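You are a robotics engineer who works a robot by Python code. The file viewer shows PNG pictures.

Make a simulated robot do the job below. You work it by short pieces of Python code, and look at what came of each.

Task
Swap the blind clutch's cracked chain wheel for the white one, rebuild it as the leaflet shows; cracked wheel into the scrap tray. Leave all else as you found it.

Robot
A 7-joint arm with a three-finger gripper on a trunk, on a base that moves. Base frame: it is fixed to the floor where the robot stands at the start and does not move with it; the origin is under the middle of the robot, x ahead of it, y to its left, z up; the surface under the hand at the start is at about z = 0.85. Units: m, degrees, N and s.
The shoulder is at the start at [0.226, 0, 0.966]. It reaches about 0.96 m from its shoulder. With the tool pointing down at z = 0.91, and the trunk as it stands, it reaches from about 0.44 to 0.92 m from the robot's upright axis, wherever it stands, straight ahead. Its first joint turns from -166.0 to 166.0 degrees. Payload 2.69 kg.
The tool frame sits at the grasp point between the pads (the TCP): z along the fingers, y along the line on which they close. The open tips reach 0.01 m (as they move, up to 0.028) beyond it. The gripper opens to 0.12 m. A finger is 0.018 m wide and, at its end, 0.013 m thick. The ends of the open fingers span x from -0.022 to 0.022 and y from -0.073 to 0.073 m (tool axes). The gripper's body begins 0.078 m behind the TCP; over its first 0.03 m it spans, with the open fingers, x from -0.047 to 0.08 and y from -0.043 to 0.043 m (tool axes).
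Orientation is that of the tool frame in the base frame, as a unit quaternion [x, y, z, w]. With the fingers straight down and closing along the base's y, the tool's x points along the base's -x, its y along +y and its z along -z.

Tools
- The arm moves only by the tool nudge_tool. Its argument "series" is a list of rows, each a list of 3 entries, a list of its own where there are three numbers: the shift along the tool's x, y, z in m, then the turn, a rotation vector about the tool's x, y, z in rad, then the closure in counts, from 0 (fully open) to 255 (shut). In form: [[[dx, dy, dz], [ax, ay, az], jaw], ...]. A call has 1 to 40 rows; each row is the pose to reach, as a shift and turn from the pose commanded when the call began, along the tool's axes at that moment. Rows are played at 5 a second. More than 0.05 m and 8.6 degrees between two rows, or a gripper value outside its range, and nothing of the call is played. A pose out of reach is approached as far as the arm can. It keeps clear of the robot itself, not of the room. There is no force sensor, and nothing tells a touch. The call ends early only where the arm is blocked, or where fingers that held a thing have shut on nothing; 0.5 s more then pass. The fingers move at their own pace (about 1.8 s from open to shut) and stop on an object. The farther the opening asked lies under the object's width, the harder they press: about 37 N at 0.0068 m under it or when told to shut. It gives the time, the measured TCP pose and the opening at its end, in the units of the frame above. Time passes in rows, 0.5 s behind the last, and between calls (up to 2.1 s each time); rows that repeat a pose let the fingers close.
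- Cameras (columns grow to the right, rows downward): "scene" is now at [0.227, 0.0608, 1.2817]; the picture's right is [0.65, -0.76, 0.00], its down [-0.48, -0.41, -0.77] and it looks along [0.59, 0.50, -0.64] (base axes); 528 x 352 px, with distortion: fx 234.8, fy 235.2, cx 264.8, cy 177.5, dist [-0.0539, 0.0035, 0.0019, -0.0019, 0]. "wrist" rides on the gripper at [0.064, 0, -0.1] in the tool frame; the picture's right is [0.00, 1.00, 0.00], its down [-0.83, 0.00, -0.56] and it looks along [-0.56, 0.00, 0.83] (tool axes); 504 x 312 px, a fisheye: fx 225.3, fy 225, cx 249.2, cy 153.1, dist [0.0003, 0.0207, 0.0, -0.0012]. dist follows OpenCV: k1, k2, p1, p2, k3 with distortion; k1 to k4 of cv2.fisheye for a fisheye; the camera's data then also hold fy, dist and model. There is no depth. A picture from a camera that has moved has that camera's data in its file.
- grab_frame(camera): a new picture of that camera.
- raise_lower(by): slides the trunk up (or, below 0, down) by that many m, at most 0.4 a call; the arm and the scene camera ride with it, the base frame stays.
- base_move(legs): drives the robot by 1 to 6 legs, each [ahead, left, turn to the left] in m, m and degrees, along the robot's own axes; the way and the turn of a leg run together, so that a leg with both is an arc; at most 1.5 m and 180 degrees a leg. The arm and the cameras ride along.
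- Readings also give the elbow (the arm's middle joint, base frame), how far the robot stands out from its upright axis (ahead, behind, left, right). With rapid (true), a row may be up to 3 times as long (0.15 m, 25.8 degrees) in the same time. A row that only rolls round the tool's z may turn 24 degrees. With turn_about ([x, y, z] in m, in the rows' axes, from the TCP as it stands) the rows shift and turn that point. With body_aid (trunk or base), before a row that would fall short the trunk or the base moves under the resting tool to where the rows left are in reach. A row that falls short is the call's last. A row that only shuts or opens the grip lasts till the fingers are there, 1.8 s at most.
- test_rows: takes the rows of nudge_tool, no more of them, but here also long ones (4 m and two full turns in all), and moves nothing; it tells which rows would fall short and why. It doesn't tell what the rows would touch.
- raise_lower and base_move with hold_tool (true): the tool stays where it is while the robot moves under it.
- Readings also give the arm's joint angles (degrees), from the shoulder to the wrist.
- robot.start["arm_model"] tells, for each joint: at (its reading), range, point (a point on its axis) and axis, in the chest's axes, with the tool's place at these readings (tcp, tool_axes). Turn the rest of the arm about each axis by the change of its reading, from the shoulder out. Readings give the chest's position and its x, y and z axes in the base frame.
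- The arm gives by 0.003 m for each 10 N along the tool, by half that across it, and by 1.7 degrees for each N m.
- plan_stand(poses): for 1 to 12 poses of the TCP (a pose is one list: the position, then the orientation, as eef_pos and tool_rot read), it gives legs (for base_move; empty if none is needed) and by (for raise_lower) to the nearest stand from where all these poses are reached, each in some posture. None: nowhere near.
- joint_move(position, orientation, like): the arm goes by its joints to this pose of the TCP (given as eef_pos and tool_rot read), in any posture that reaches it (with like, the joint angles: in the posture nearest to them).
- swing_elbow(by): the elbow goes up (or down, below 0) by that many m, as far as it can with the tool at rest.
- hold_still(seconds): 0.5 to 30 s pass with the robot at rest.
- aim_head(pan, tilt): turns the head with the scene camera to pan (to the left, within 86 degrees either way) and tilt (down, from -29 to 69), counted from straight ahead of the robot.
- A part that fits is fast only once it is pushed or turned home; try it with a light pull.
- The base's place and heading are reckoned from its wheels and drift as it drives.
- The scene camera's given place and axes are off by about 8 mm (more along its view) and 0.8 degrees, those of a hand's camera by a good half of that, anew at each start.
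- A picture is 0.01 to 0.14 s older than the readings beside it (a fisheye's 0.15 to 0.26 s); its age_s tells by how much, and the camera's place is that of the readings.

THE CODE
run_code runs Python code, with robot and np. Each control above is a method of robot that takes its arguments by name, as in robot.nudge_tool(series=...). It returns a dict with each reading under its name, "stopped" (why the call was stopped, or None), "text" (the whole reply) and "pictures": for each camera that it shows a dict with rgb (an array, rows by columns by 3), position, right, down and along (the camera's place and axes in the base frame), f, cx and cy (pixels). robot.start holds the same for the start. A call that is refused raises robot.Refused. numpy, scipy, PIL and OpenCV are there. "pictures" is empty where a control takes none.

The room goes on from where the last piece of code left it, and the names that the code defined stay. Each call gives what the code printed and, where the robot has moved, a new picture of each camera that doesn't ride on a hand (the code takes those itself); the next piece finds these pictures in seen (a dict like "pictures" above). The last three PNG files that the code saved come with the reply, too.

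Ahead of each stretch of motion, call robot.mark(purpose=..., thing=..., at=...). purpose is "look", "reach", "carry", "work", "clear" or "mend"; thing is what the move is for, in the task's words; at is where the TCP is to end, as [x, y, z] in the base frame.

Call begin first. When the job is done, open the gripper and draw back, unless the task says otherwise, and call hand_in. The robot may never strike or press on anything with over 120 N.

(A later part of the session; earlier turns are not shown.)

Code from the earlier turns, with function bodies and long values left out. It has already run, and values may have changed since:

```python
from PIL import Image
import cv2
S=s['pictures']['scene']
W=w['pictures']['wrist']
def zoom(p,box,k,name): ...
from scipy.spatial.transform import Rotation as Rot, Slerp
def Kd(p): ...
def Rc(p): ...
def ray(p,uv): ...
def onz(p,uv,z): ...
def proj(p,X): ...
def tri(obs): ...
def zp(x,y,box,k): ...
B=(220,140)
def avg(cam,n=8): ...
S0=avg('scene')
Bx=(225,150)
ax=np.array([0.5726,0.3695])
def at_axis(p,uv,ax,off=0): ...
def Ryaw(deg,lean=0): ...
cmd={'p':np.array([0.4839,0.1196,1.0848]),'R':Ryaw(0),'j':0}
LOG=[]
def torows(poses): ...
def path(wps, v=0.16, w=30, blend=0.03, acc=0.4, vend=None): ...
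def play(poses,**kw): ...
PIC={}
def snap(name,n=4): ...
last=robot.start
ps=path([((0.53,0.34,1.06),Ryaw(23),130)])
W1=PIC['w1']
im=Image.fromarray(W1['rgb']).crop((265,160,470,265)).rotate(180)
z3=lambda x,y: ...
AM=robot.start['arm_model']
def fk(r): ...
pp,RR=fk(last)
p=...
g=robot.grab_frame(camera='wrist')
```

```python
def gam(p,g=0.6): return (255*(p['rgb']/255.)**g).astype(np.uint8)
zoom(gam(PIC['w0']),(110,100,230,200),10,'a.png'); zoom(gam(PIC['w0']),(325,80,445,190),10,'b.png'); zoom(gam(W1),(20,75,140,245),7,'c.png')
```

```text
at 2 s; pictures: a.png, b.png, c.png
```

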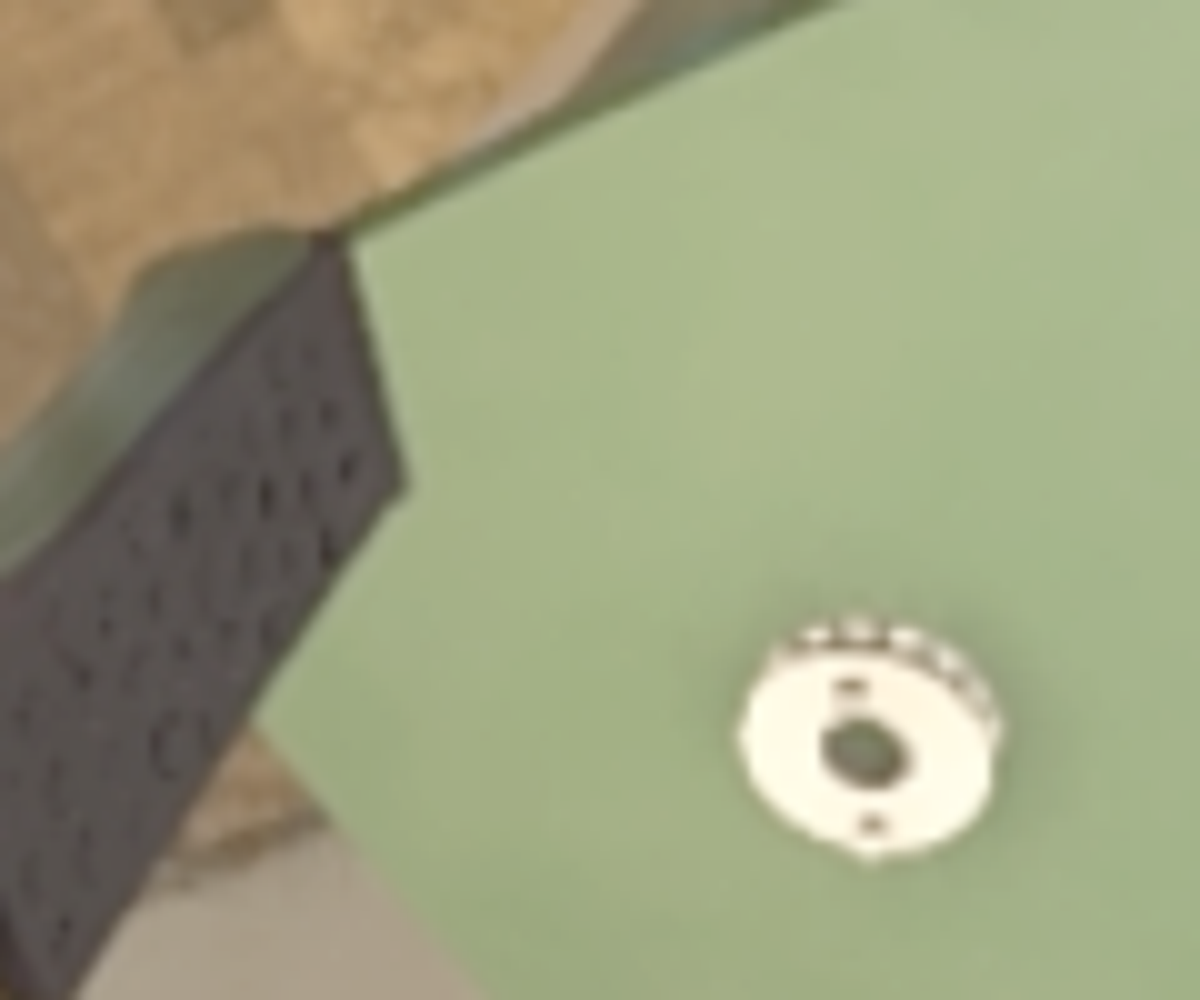

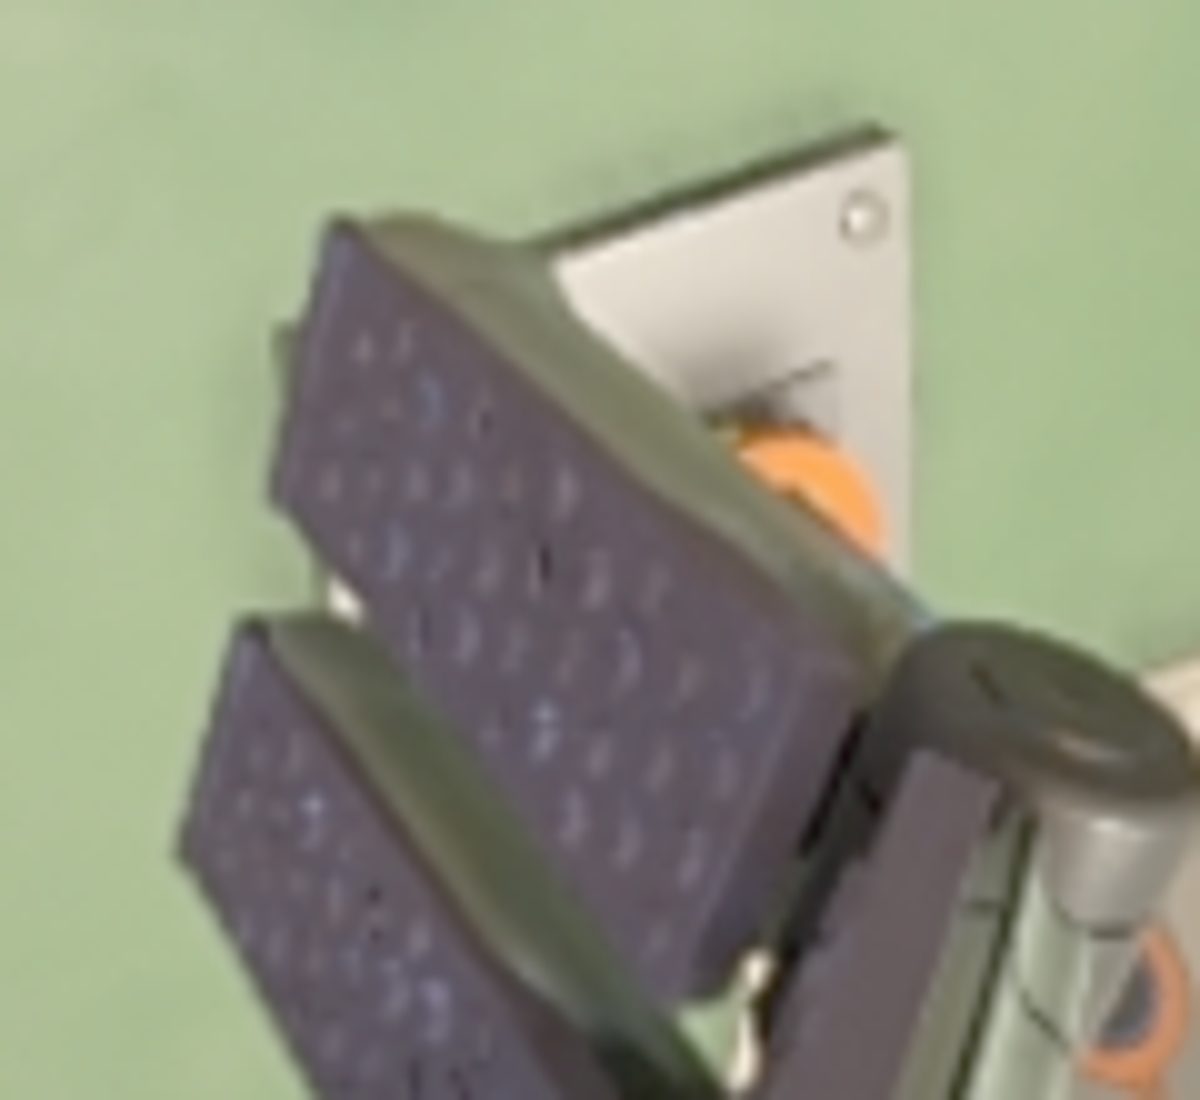

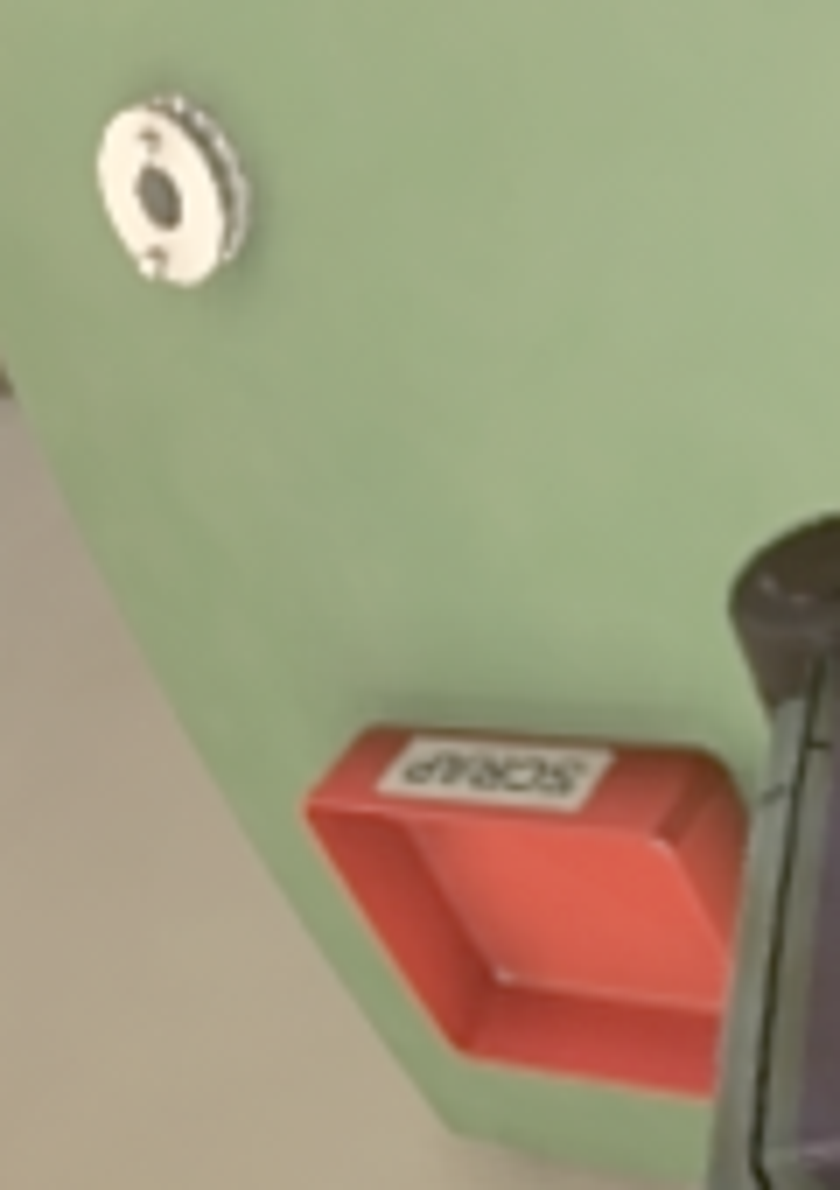

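```python
from scipy.optimize import least_squares
ang=np.radians(34.0)
Rm=np.array([[0,1,0],[-np.cos(ang),0,-np.sin(ang)],[-np.sin(ang),0,np.cos(ang)]]).T
HE=np.zeros(6); SE=np.zeros(6)
def mk(p,pos,R):
    q=dict(p); q['position']=np.array(pos); q['right'],q['down'],q['along']=R[:,0],R[:,1],R[:,2]; return q
def tcam(he=None):
    he=HE if he is None else he
    return mk(PIC['w0'],np.array([0.064,0,-0.1])+he[:3],Rot.from_rotvec(he[3:]).as_matrix()@Rm)
def wcam(n,he=None,d=np.zeros(6)):
    p=PIC[n]; t=tcam(he); R=Rot.from_rotvec(d[3:])*p['cR']
    return mk(p,p['cp']+d[:3]+R.apply(t['position']),R.as_matrix()@Rc(t))
def scam(se=None,p=None):
    se=SE if se is None else se; p=S0 if p is None else p
    return mk(p,p['position']+se[:3],Rot.from_rotvec(se[3:]).as_matrix()@Rc(p))
OBS=[] # (view,name,uv,sigma)
def ob(v,box,k,s=0.4,**kw):
    for n,xy in kw.items(): OBS.append((v,n,np.array(zp(*xy,box,k)),s))
ob('S',(225,150),14,0.5,s1=(178,633),s2=(730,755),s3=(830,490),s4=(320,386),c1=(98,670),c2=(774,816),c3=(903,466),cap=(507,167))
ob('S',(390,215),20,0.5,wh=(450,388))
ob('w1',(190,65),9,s1=(916,194),s2=(175,193),s3=(213,651),s4=(878,651),c1=(997,121),c2=(95,121),c3=(155,711),c4=(938,710),cap=(540,761),b1=(771,331),b2=(320,331),b3=(342,757),b4=(748,758))
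ob('w1',(20,75),7,wh=(159,196),tr1=(303,808),tr2=(462,1054))
ob('w0',(110,100),10,wh=(865,753))
ob('w0',(325,80),10,s1=(862,215),c1=(905,140))
ob('w0',(0,0),3,1.0,tr1=(682,719),tr2=(738,786))
FIN=[(0.12,[zp(347,232,(110,100),10),zp(411,489,(110,100),10),zp(330,216,(325,80),10),zp(270,500,(325,80),10),zp(238,620,(325,80),10),zp(174,853,(325,80),10)]),
     (0.0693,[zp(*xy,(160,80),7) for xy in [(216,213),(241,392),(1037,73),(1021,262),(1008,345),(984,508)]])]
def fpts(g,z): return np.array([[.009,-g/2,z],[-.009,-g/2,z],[.022,g/2,z],[.004,g/2,z],[-.004,g/2,z],[-.022,g/2,z]])
for g,uv in FIN:
    t=tcam(); r=ray(t,np.array(uv)); y=fpts(g,0)[:,1]; print(t['position']+r*(y/r[:,1])[:,None])
MODEL0=dict(ax=0.58,ay=0.373,yaw=np.radians(23),zp=0.858,hx=0.05,hy=0.065,sx=0.039,sy=0.054,zs=0.859,zcap=0.95,zb=0.885,bx0=-0.03,bx1=0.05,by=0.03)
def mpts(m):
    R=Rot.from_euler('z',m['yaw']); o=np.array([m['ax'],m['ay'],0]); L={}
    for i,(a,b) in enumerate([(-1,1),(-1,-1),(1,-1),(1,1)]):
        L['c%d'%(i+1)]=(a*m['hx'],b*m['hy'],m['zp']); L['s%d'%(i+1)]=(a*m['sx'],b*m['sy'],m['zs']); L['b%d'%(i+1)]=(m['bx0'] if a<0 else m['bx1'],b*m['by'],m['zb'])
    L['cap']=(0,0,m['zcap'])
    for k in m:
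        if k.startswith('zA_'): L[k[3:]]=(0,0,m[k])
    return {k:o+R.apply(v) for k,v in L.items()}
def BA(verbose=True,fs=1.0):
    global HE,SE,M,FP,DV
    mk_=list(MODEL0); views=sorted({o[0] for o in OBS}-{'S'}); known=mpts(MODEL0)
    free=[n for n in sorted({o[1] for o in OBS}-set(known)) if sum(o[1]==n for o in OBS)>1]
    f0=[tri([(scam() if o[0]=='S' else wcam(o[0]),o[2]) for o in OBS if o[1]==n])[0] for n in free]
    x0=np.r_[np.zeros(12),[MODEL0[k] for k in mk_],np.ravel(f0),np.zeros(6*len(views)),np.ravel([[g,0.02] for g,_ in FIN])]
    def un(x):
        i=12; m=dict(zip(mk_,x[i:i+len(mk_)])); i+=len(mk_); f=dict(zip(free,x[i:i+3*len(free)].reshape(-1,3))); i+=3*len(free)
        d=dict(zip(views,x[i:i+6*len(views)].reshape(-1,6))); i+=6*len(views); return x[:6],x[6:12],m,f,d,x[i:].reshape(-1,2)
    use=[o for o in OBS if o[1] in known or o[1] in free]
    def res(x):
        he,se,m,f,d,fz=un(x); P={**mpts(m),**f}; C={v:wcam(v,he,d[v]) for v in views}; C['S']=scam(se)
        r=[(proj(C[v],P[n])-uv)/s for v,n,uv,s in use]
        for (g,uv),(gg,z) in zip(FIN,fz): r+= [np.nan_to_num((proj(tcam(he),fpts(gg,z))-np.array(uv)).ravel())/fs,[(gg-g)/0.0007]]
        r+=[[(fz[0,1]-0.01)/0.001],he[:3]/0.003,he[3:]/0.006,se[:3]/0.006,se[3:]/0.01,[(m['zs']-m['zp']-0.001)/0.001],[(m[k]-MODEL0[k])/0.05 for k in mk_]]
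        for v in views: r+=[d[v][:3]/0.0004,d[v][3:]/0.0015]
        return np.concatenate(r)
    s=least_squares(res,x0,x_scale=0.01,loss='soft_l1',f_scale=2); HE,SE,M,FP,DV,fz=un(s.x)
    sd=un(np.sqrt(np.diag(np.linalg.inv(s.jac.T@s.jac))))
    print('cost',s.cost,'n',len(s.fun),len(x0)); print('HE',HE[:3]*1e3,np.degrees(HE[3:]),'sd',sd[0][:3]*1e3,np.degrees(sd[0][3:])); print('SE',SE[:3]*1e3,np.degrees(SE[3:]))
    print({k:(round(float(v),4),round(float(sd[2][k]),4)) for k,v in M.items()},'yaw',np.degrees(M['yaw'])); print(FP); print('fingers',fz)
    if verbose:
        print([(o[0],o[1],np.round(s.fun[2*i:2*i+2]*o[3],1)) for i,o in enumerate(use) if np.abs(s.fun[2*i:2*i+2]).max()>1.5])
        for (g,uv),(gg,z) in zip(FIN,fz): print(np.round((proj(tcam(),fpts(gg,z))-np.array(uv)).ravel(),1))
        print({v:(np.round(d[:3]*1e3,1),np.round(np.degrees(d[3:]),2)) for v,d in DV.items()})
BA()
```

```text
[[ 0.012  -0.06    0.0081]
 [-0.0055 -0.06    0.008 ]
 [ 0.0247  0.06    0.0097]
 [ 0.007   0.06    0.0093]
 [-0.0015  0.06    0.0096]
 [-0.0191  0.06    0.0096]]
[[ 0.0134 -0.0347  0.0205]
 [-0.0042 -0.0347  0.0208]
 [ 0.024   0.0347  0.0261]
 [ 0.0071  0.0347  0.0242]
 [-0.0016  0.0347  0.0249]
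 [-0.0197  0.0347  0.0252]]
cost 6.008286201677356 n 126 51
HE [-2.8881  1.6422  0.9943] [ 0.3732 -0.0495  0.2459] sd [0.6161 0.524  1.1439] [0.169  0.2494 0.1635]
SE [ 5.8568  1.1668 -0.0099] [ 0.2961 -0.2377 -0.4038]
{'ax': (0.5875, 0.0016), 'ay': (0.3751, 0.0009), 'yaw': (0.4002, 0.0039), 'zp': (0.8555, 0.0026), 'hx': (0.0501, 0.0005), 'hy': (0.065, 0.0006), 'sx': (0.0386, 0.0004), 'sy': (0.0538, 0.0005), 'zs': (0.8563, 0.0026), 'zcap': (0.9485, 0.0022), 'zb': (0.8796, 0.0365), 'bx0': (-0.0253, 0.0139), 'bx1': (0.0441, 0.0236), 'by': (0.0309, 0.0044)} yaw 22.930962208892556
{'tr1': array([0.8768, 0.0645, 0.8816]), 'tr2': array([0.9911, 0.1068, 0.878 ]), 'wh': array([0.6959, 0.0149, 0.8545])}
fingers [[0.1201 0.0099]
 [0.0696 0.0248]]
[]
[-0.3 -0.4  0.  -0.  -0.1 -0.1 -0.4  0.1 -0.  -0.1 -0.1  0.5]
[ 0.4  0.1  0.4  0.1  0.4 -0.5 -0.5  0.3 -0.1 -0.1  0.1  0.3]
{'w0': (array([ 0.1, -0.1, -0. ]), array([-0.01, -0.02, -0.03])), 'w1': (array([-0.1,  0. ,  0. ]), array([-0.02,  0.01,  0.02]))}
at 2 s; pictures: none, as the robot has not moved
```

```python
robot.mark(purpose='reach',thing='black cap of the blind clutch',at=[0.5875,0.3751,0.965])
play(path([((0.5875,0.3751,1.01),None,145),((0.5875,0.3751,0.988),None,150)],v=0.14))
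p=snap('w2',6); zoom(p,None,3,'a.png'); zoom(gam(p,0.7),(180,55,320,185),9,'b.png'); zoom(gam(avg('scene'),0.7),(225,120,305,215),11,'c.png')
pp,RR=fk(last); print(pp,np.degrees((RR*cmd['R'].inv()).as_rotvec()))
```

```text
rows 5 t 3.7 stopped None pos [0.5868, 0.3757, 0.9883] err mm [-0.7  0.6  0.3] rot [-0.38  0.16 -0.04] gap 0.0507 q [0.3, 113.4, -76.0, 84.2, -67.3, 105.4, -113.0] chest [0.1269, -0.0001, 0.9669]
[0.5874 0.3752 0.9895] [-0.2706 -0.0116 -0.1298]
at 4 s; pictures: scene, a.png, b.png, c.png
```

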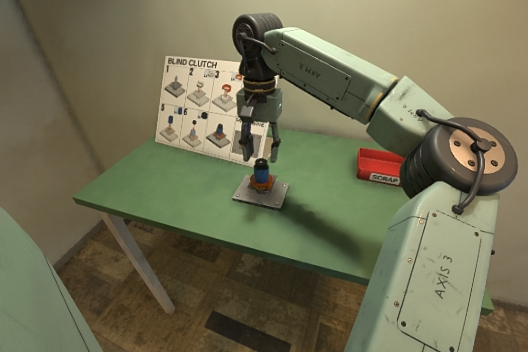

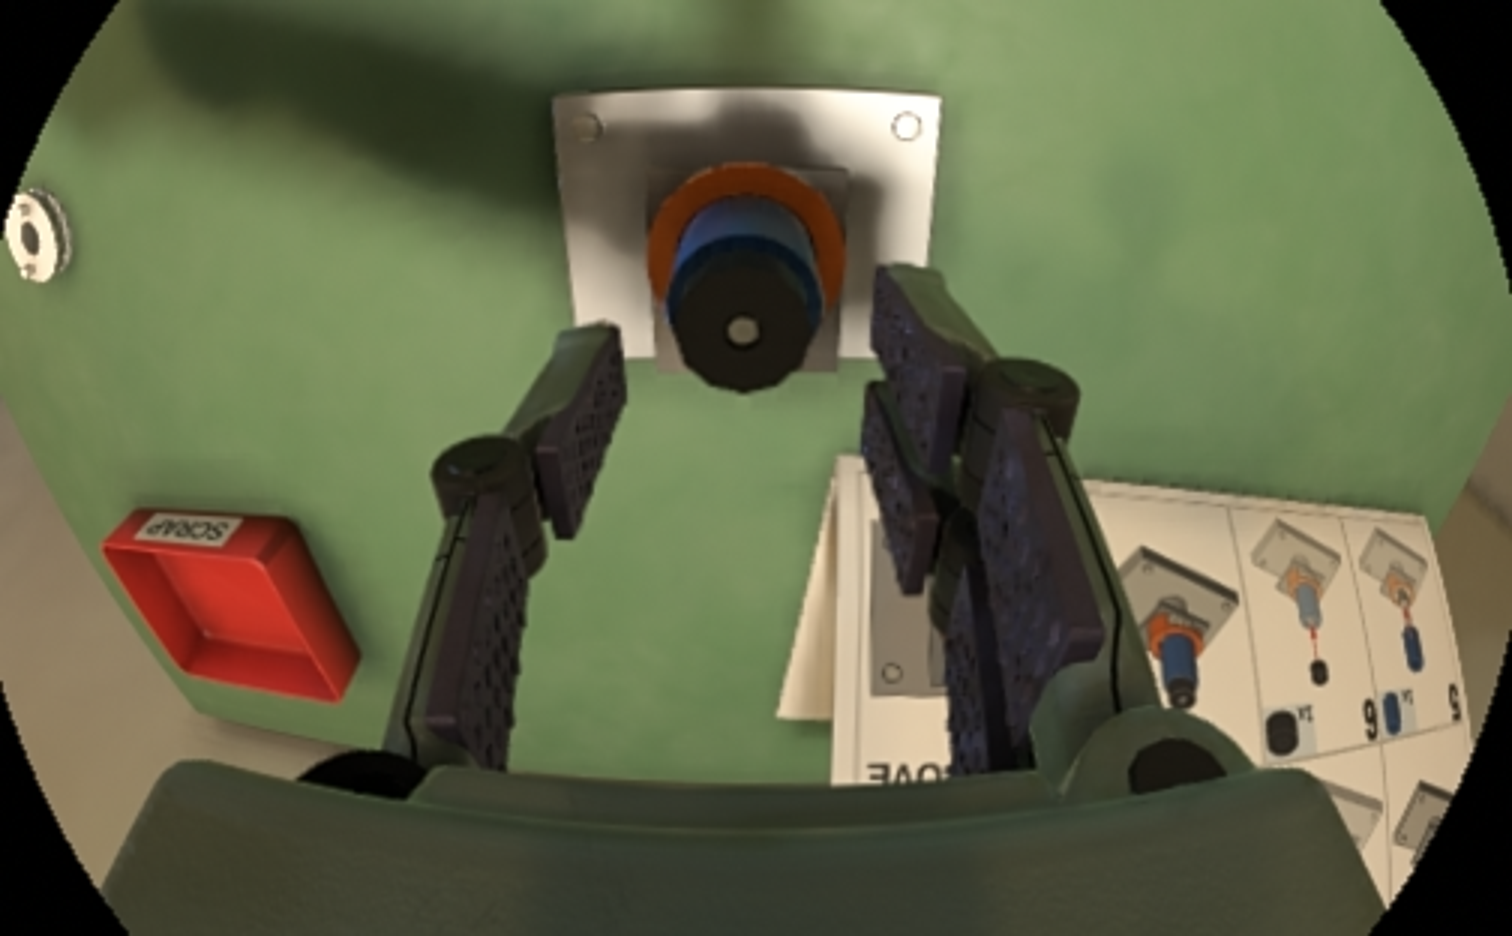

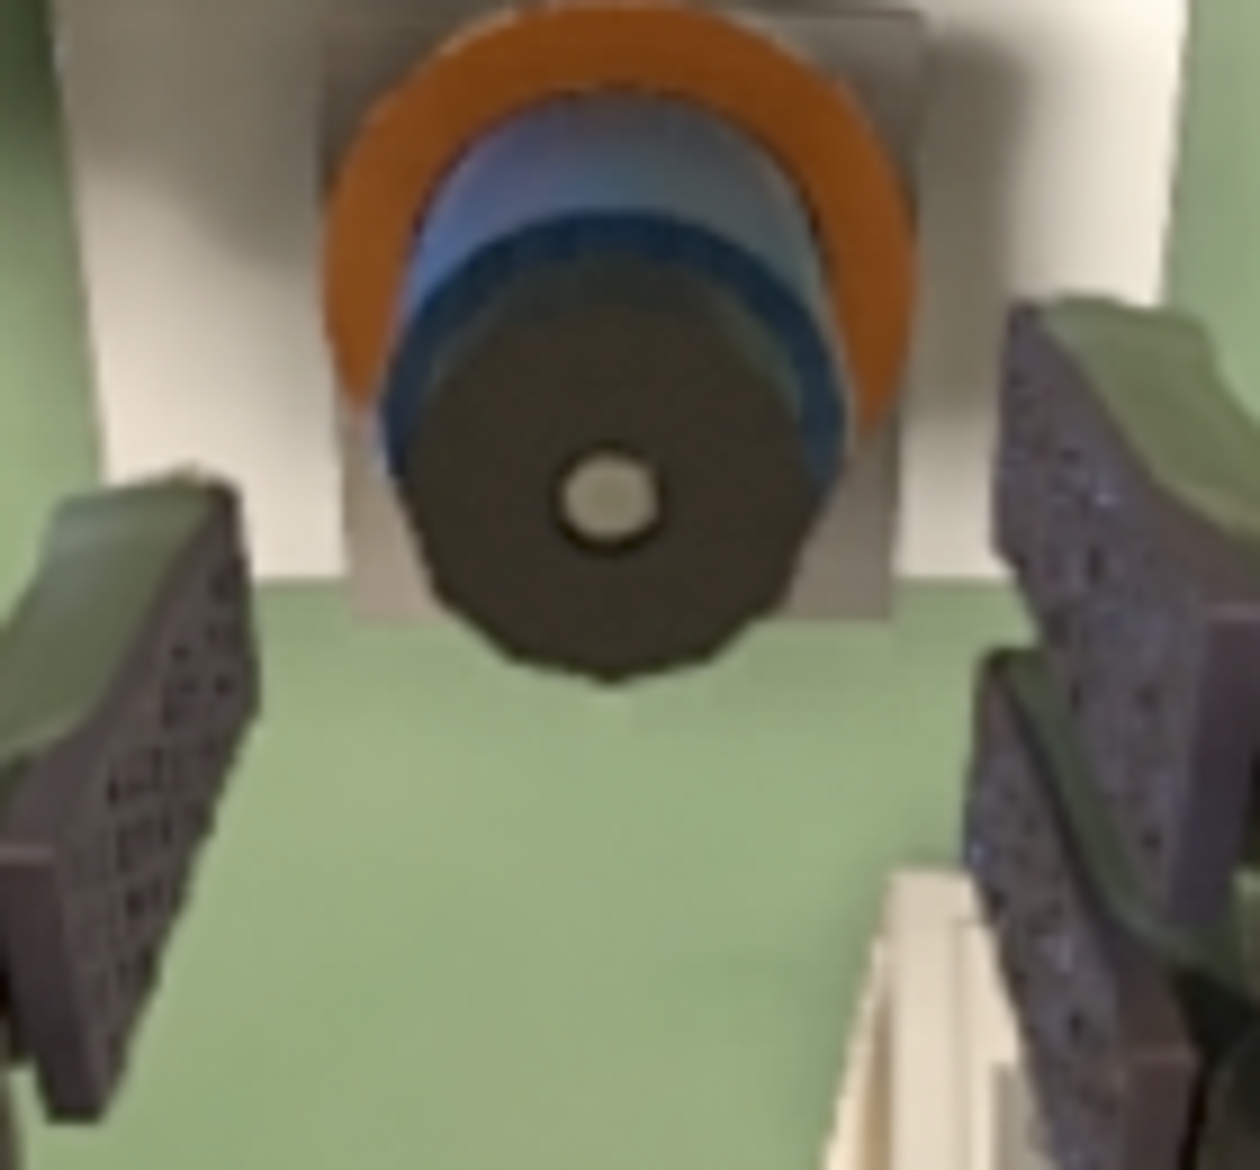

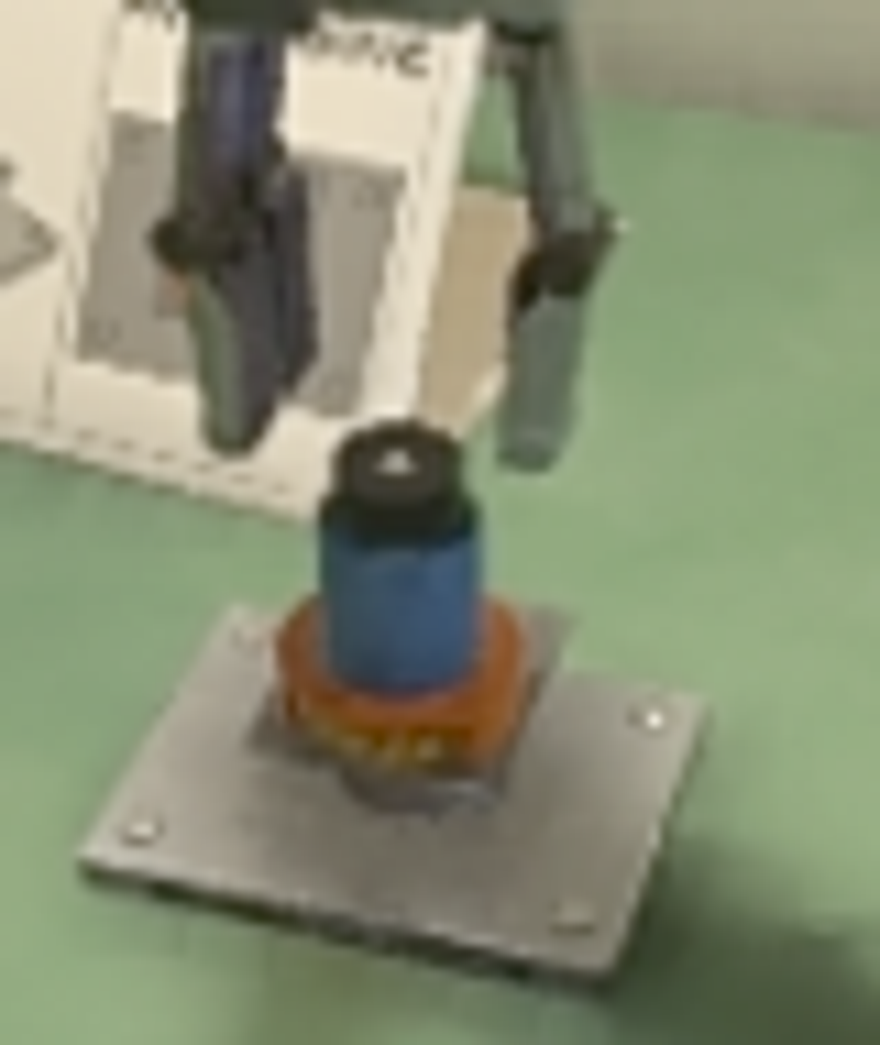

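```python
ob('w2',(180,55),9,cap=(609,496),b1=(924,16),b2=(326,18),b3=(352,621),b4=(891,622))
ob('w2',(0,0),3,0.5,s1=(906,126),s2=(587,127),c1=(941,98),c2=(552,98),wh=(30,237),tr1=(102,548),tr2=(187,676))
FIN.append((0.0507,[zp(*xy,(180,55),9) for xy in [(237,483),(260,708),(1007,303),(994,548),(982,654),(962,862)]]))
BA()
def circ(c,r,z,n=90):
    a=np.linspace(0,2*np.pi,n); return np.c_[c[0]+r*np.cos(a),c[1]+r*np.sin(a),np.full(n,z)]
def over(cam,box,k,curves,name,g=0.7):
    im=Image.fromarray(gam(cam,g)).crop(box); im=np.array(im.resize((im.width*k,im.height*k),Image.BICUBIC))
    cols=[(255,0,0),(0,255,255),(255,255,0),(255,0,255),(0,255,0),(255,255,255),(0,0,255)]
    for i,c in enumerate(curves):
        uv=(proj(cam,np.atleast_2d(c))-box[:2]+.5)*k-.5
        for u in uv: cv2.circle(im,(int(round(u[0])),int(round(u[1]))),1 if len(uv)>5 else 4,cols[i%7],-1)
    Image.fromarray(im).save(name)
def fitc(cam,box,k,pts,z):
    P=onz(cam,np.array([zp(*xy,box,k) for xy in pts]),z)[:,:2]
    s=np.linalg.lstsq(np.c_[2*P,np.ones(len(P))],(P**2).sum(1),rcond=None)[0]; return s[:2],np.sqrt(s[2]+s[:2]@s[:2])
def fitz(cam,box,k,pts,c,z0=0.9):
    uv=np.array([zp(*xy,box,k) for xy in pts])
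    s=least_squares(lambda x:np.linalg.norm(onz(cam,uv,x[1])[:,:2]-c,axis=1)-x[0],[0.02,z0]); return s.x,np.abs(s.fun).max()
AX=np.array([M['ax'],M['ay']]); c2=wcam('w2',d=DV['w2']); c1=wcam('w1',d=DV['w1'])
print('cap top',fitz(c2,(180,55),9,[(612,688),(513,664),(438,597),(709,664),(783,595),(815,497),(405,495),(610,305)],AX,.95))
print('cap top',fitz(c1,(190,65),9,[(540,879),(406,762),(674,762),(540,641)],AX,.95))
print('sleeve top',fitz(c2,(180,55),9,[(615,208),(381,420),(848,420),(450,275),(780,275)],AX))
print('sleeve top',fitz(c1,(190,65),9,[(542,550),(378,700),(707,700)],AX))
print('guard top',fitz(c2,(180,55),9,[(620,-5),(324,270),(917,270),(350,395),(885,410)],AX))
print('guard top',fitz(c1,(190,65),9,[(545,340),(328,540),(762,540),(375,660),(712,665)],AX))
cs=[circ(AX,.0155,M['zcap']),circ(AX,.0155,M['zcap']-.014),circ(AX,.019,M['zcap']-.014),circ(AX,.03,.895),circ(AX,.03,M['zb'])]
over(c1,(205,85,295,175),11,cs,'a.png');over(c2,(200,45,300,145),10,cs,'b.png');over(scam(),(225,150,300,215),14,cs,'c.png')
```

```text
cost 17.411157908782663 n 169 59
HE [-3.7248  1.8658  0.6316] [0.4192 0.3739 0.3201] sd [0.5223 0.3758 1.1163] [0.1231 0.1972 0.1415]
SE [ 5.9802  1.8035 -0.7422] [ 0.3106 -0.1297 -0.4877]
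{'ax': (0.5856, 0.0009), 'ay': (0.3739, 0.0005), 'yaw': (0.3984, 0.0032), 'zp': (0.8562, 0.002), 'hx': (0.0496, 0.0004), 'hy': (0.0648, 0.0004), 'sx': (0.0383, 0.0003), 'sy': (0.0535, 0.0004), 'zs': (0.8569, 0.002), 'zcap': (0.9491, 0.0018), 'zb': (0.8822, 0.0028), 'bx0': (-0.0258, 0.0007), 'bx1': (0.0426, 0.0013), 'by': (0.0303, 0.0004)} yaw 22.824177257635522
{'tr1': array([0.873 , 0.0644, 0.8814]), 'tr2': array([0.9878, 0.1063, 0.8775]), 'wh': array([0.6925, 0.0152, 0.8552])}
fingers [[0.1201 0.0099]
 [0.0697 0.025 ]
 [0.0511 0.0273]]
[('w2', 'b2', array([-1.,  0.]))]
[-0.3 -0.4 -0.   0.1 -0.2 -0.4 -0.4  0.  -0.  -0.2  0.1  0.7]
[ 0.4  0.1  0.3  0.2  0.2 -0.6 -0.6  0.3 -0.1 -0.1  0.2  0.4]
[ 0.4  0.   0.4  0.7  0.3 -0.5 -0.4 -0.  -0.1 -0.3 -0.1  0.3]
{'w0': (array([ 0.1, -0.1, -0. ]), array([-0.02, -0.04, -0.03])), 'w1': (array([-0.3, -0.2, -0.2]), array([-0.03,  0.01, -0.01])), 'w2': (array([0.2, 0.3, 0.2]), array([-0.  ,  0.05,  0.01]))}
cap top (array([0.0151, 0.95  ]), np.float64(0.0003332336681898928))
cap top (array([0.0152, 0.9505]), np.float64(0.0006273400065560271))
sleeve top (array([0.0186, 0.9356]), np.float64(0.00019284256411490272))
sleeve top (array([0.0192, 0.9359]), np.float64(2.358862214677307e-05))
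guard top (array([0.0293, 0.8948]), np.float64(0.00022528190059607073))
guard top (array([0.0293, 0.8963]), np.float64(0.0003208041117513938))
at 4 s; pictures: a.png, b.png, c.png
```

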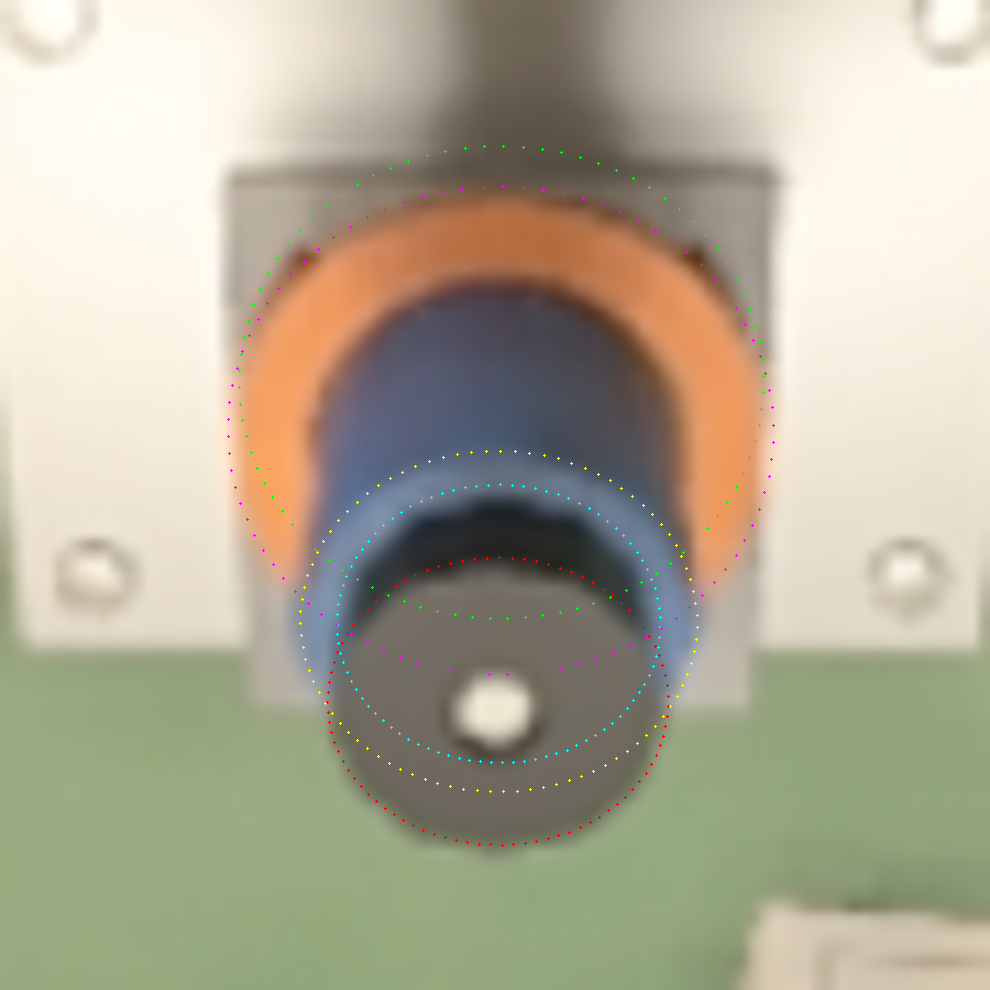

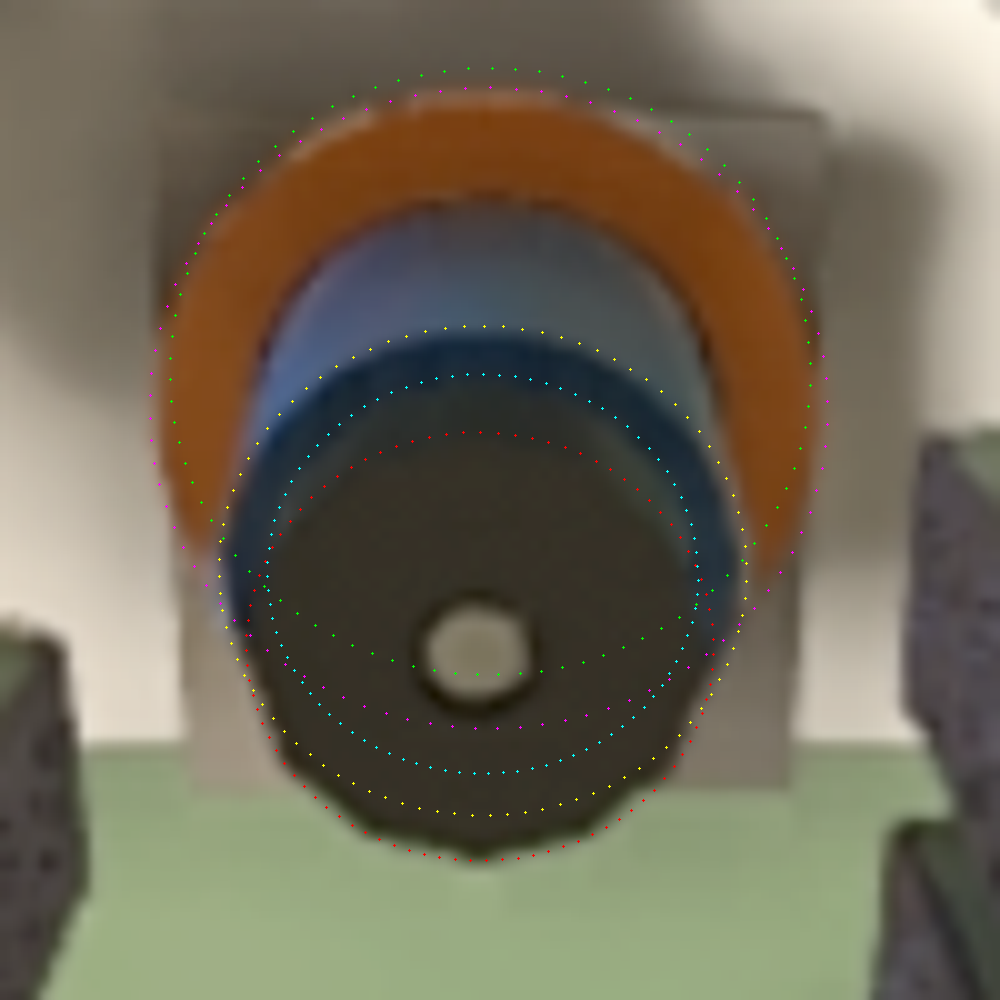

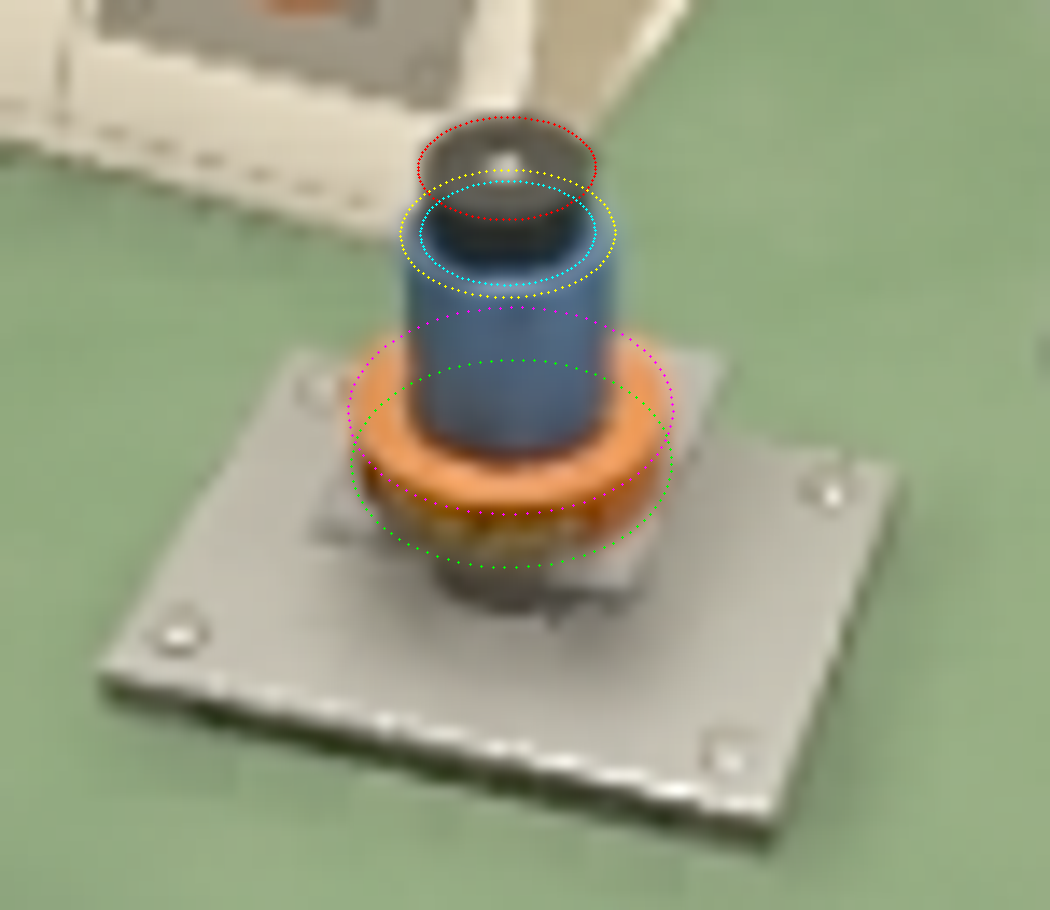

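```python
YAW=23.0
ex=np.array([np.cos(np.radians(YAW)),np.sin(np.radians(YAW)),0]); ey=np.array([-ex[1],ex[0],0]); ez=np.array([0,0,1.])
AX=np.array([0.5856,0.3738])
def P3(xy,z): return np.array([xy[0],xy[1],z])
def jaw(g): return int(round(np.clip(255*(1-(g-0.001)/0.12),0,255)))
def grip(ps,j,n=1): 
    b=ps[-1] if ps else (cmd['p'],cmd['R'],0)
    return ps+[(b[0],b[1],j)]*n
def fkp():
    pp,RR=fk(last); print('fk-cmd mm',np.round((pp-cmd['p'])*1e3,1),np.round(np.degrees((RR*cmd['R'].inv()).as_rotvec()),2))
def look(n,box=(180,55,320,185),k=8,sbox=(225,120,305,215),full=False):
    p=snap(n,6); zoom(gam(p,0.7),box,k,'b.png')
    if full: zoom(p,None,3,'a.png')
    if sbox:
        PIC['S'+n]=avg('scene',6); zoom(gam(PIC['S'+n],0.7),sbox,max(1,int(800/(sbox[2]-sbox[0]))),'c.png')
    fkp()
robot.mark(purpose='reach',thing='black cap of the blind clutch',at=list(P3(AX,0.9668)))
play(grip(path([(P3(AX,0.9668),None,jaw(0.042))],v=0.06),jaw(0.02)))
look('w3')
```

```text
rows 4 t 5.6 stopped None pos [0.5852, 0.3748, 0.968] err mm [-0.4  1.   1.2] rot [-0.34 -0.07 -0.27] gap 0.0286 q [1.3, 111.8, -76.8, 87.1, -68.2, 103.6, -111.8] chest [0.1268, -0.0002, 0.9669]
fk-cmd mm [ 0.1 -0.5  1.6] [-0.27  0.07 -0.26]
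at 6 s; pictures: scene, b.png, c.png
```

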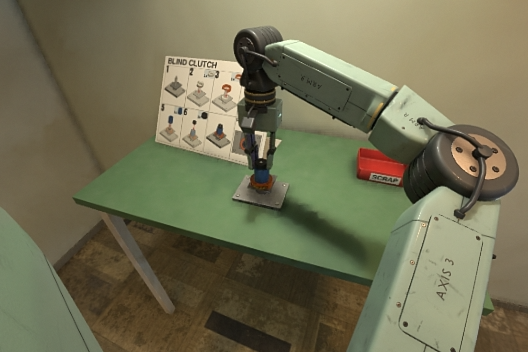

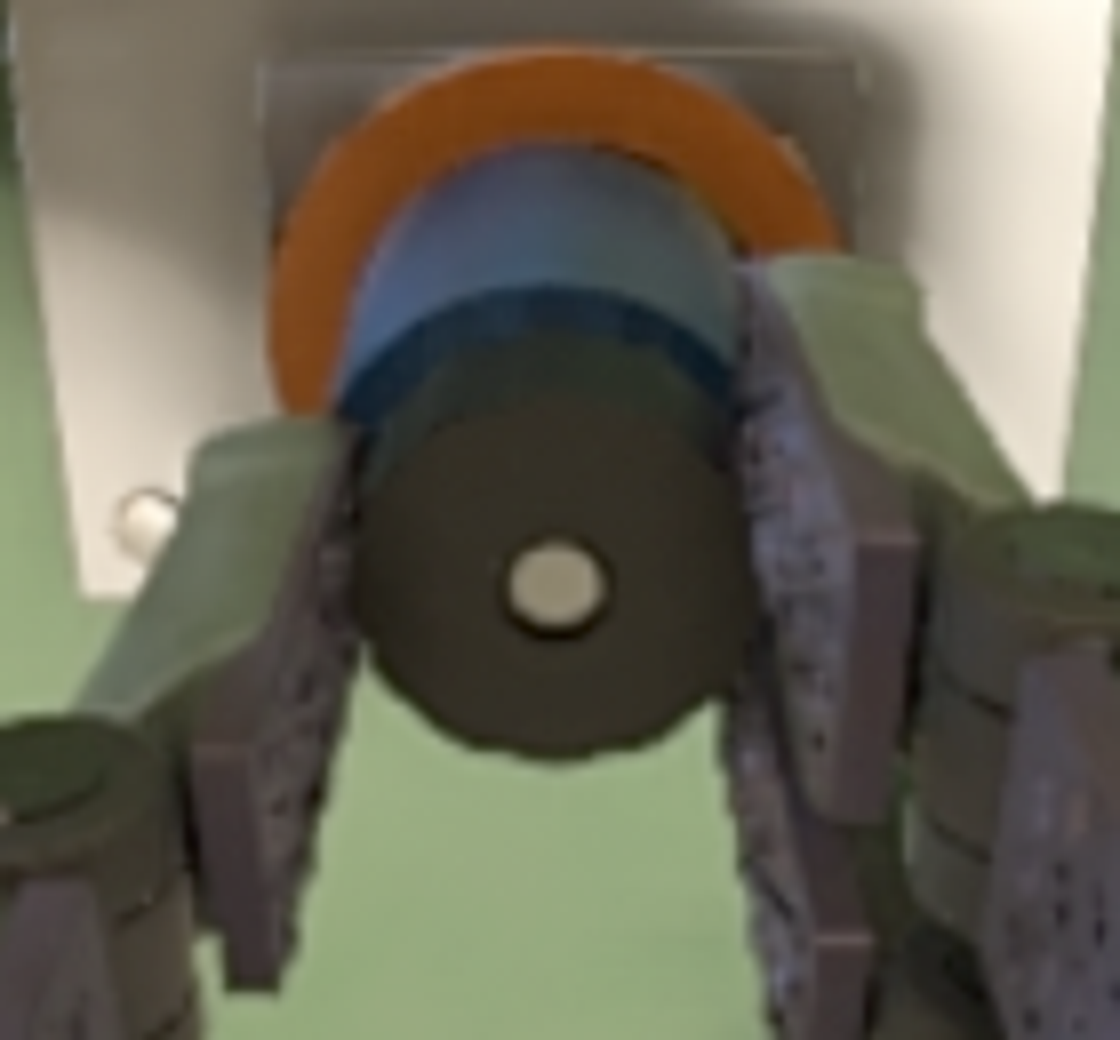

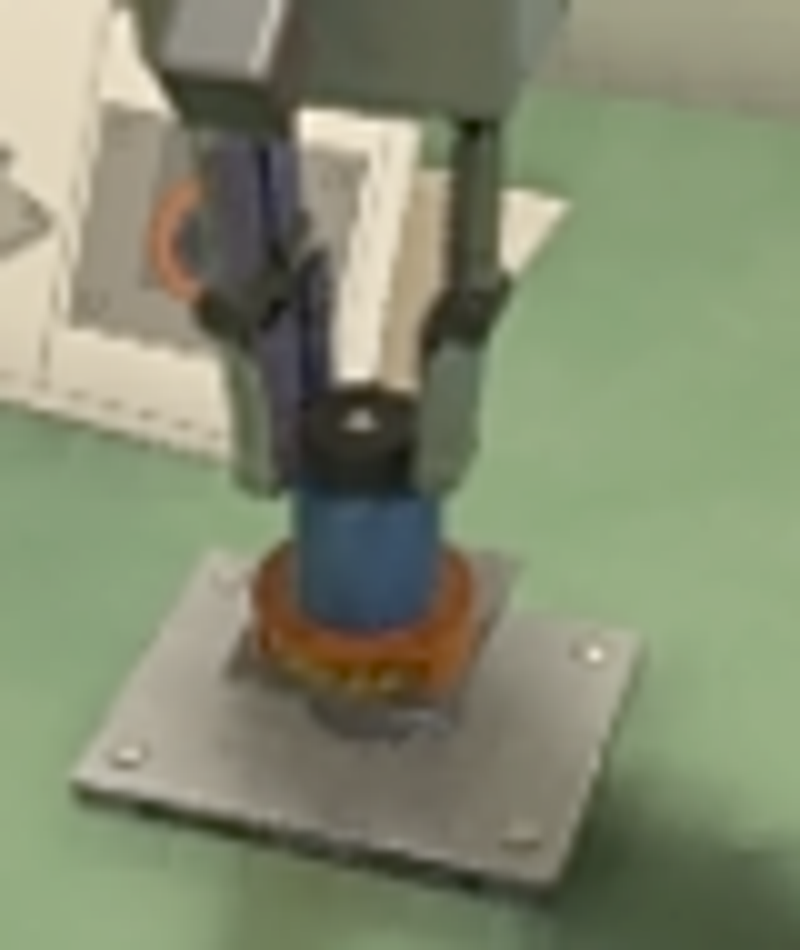

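```python
robot.mark(purpose='work',thing='black cap: pull it off the post',at=list(P3(AX,0.995)))
play(path([(P3(AX,0.995),None,None)],v=0.03,acc=0.1))
look('w4')
```

```text
rows 7 t 7.4 stopped stopped in row 7: the held thing left the tool; the commanded pose is now the measured one pos [0.5859, 0.3742, 0.9942] err mm [ 0.3  0.4 -0.8] rot [ 0.14 -0.09 -0.04] gap 0.0184 q [0.7, 113.6, -75.2, 84.4, -67.0, 105.6, -113.0] chest [0.1273, 0.0001, 0.9671]
clock: 7.4
eef_pos: [0.5859, 0.3742, 0.9942]
tool_rot: [-0.199, 0.98, 0.001, 0.001]
finger_gap: 0.0184
joint angles: [0.7, 113.6, -75.2, 84.4, -67.0, 105.6, -113.0]
elbow: [0.5528, 0.0307, 1.1186]
joints allow a turn about the tool's z of: [290.0, -60.0]
trunk travel left (down, up): [-0.544, 0.07]
robot x, y, heading: [0.0002, -0.0016, -0.0]
stands out: [0.646, 0.306, 0.422, 0.306]
chest position: [0.1273, 0.0001, 0.9671]
chest axes: [[1.0, 0.0, -0.0004], [0.0, 1.0, -0.0002], [0.0004, 0.0002, 1.0]]
head pan, tilt: [40.6, 39.4]
stopped in row 7: the held thing left the tool; the commanded pose is now the measured one
fk-cmd mm [ 0.5 -0.1  0.3] [0.18 0.02 0.05]
at 7 s; pictures: scene, b.png, c.png
```

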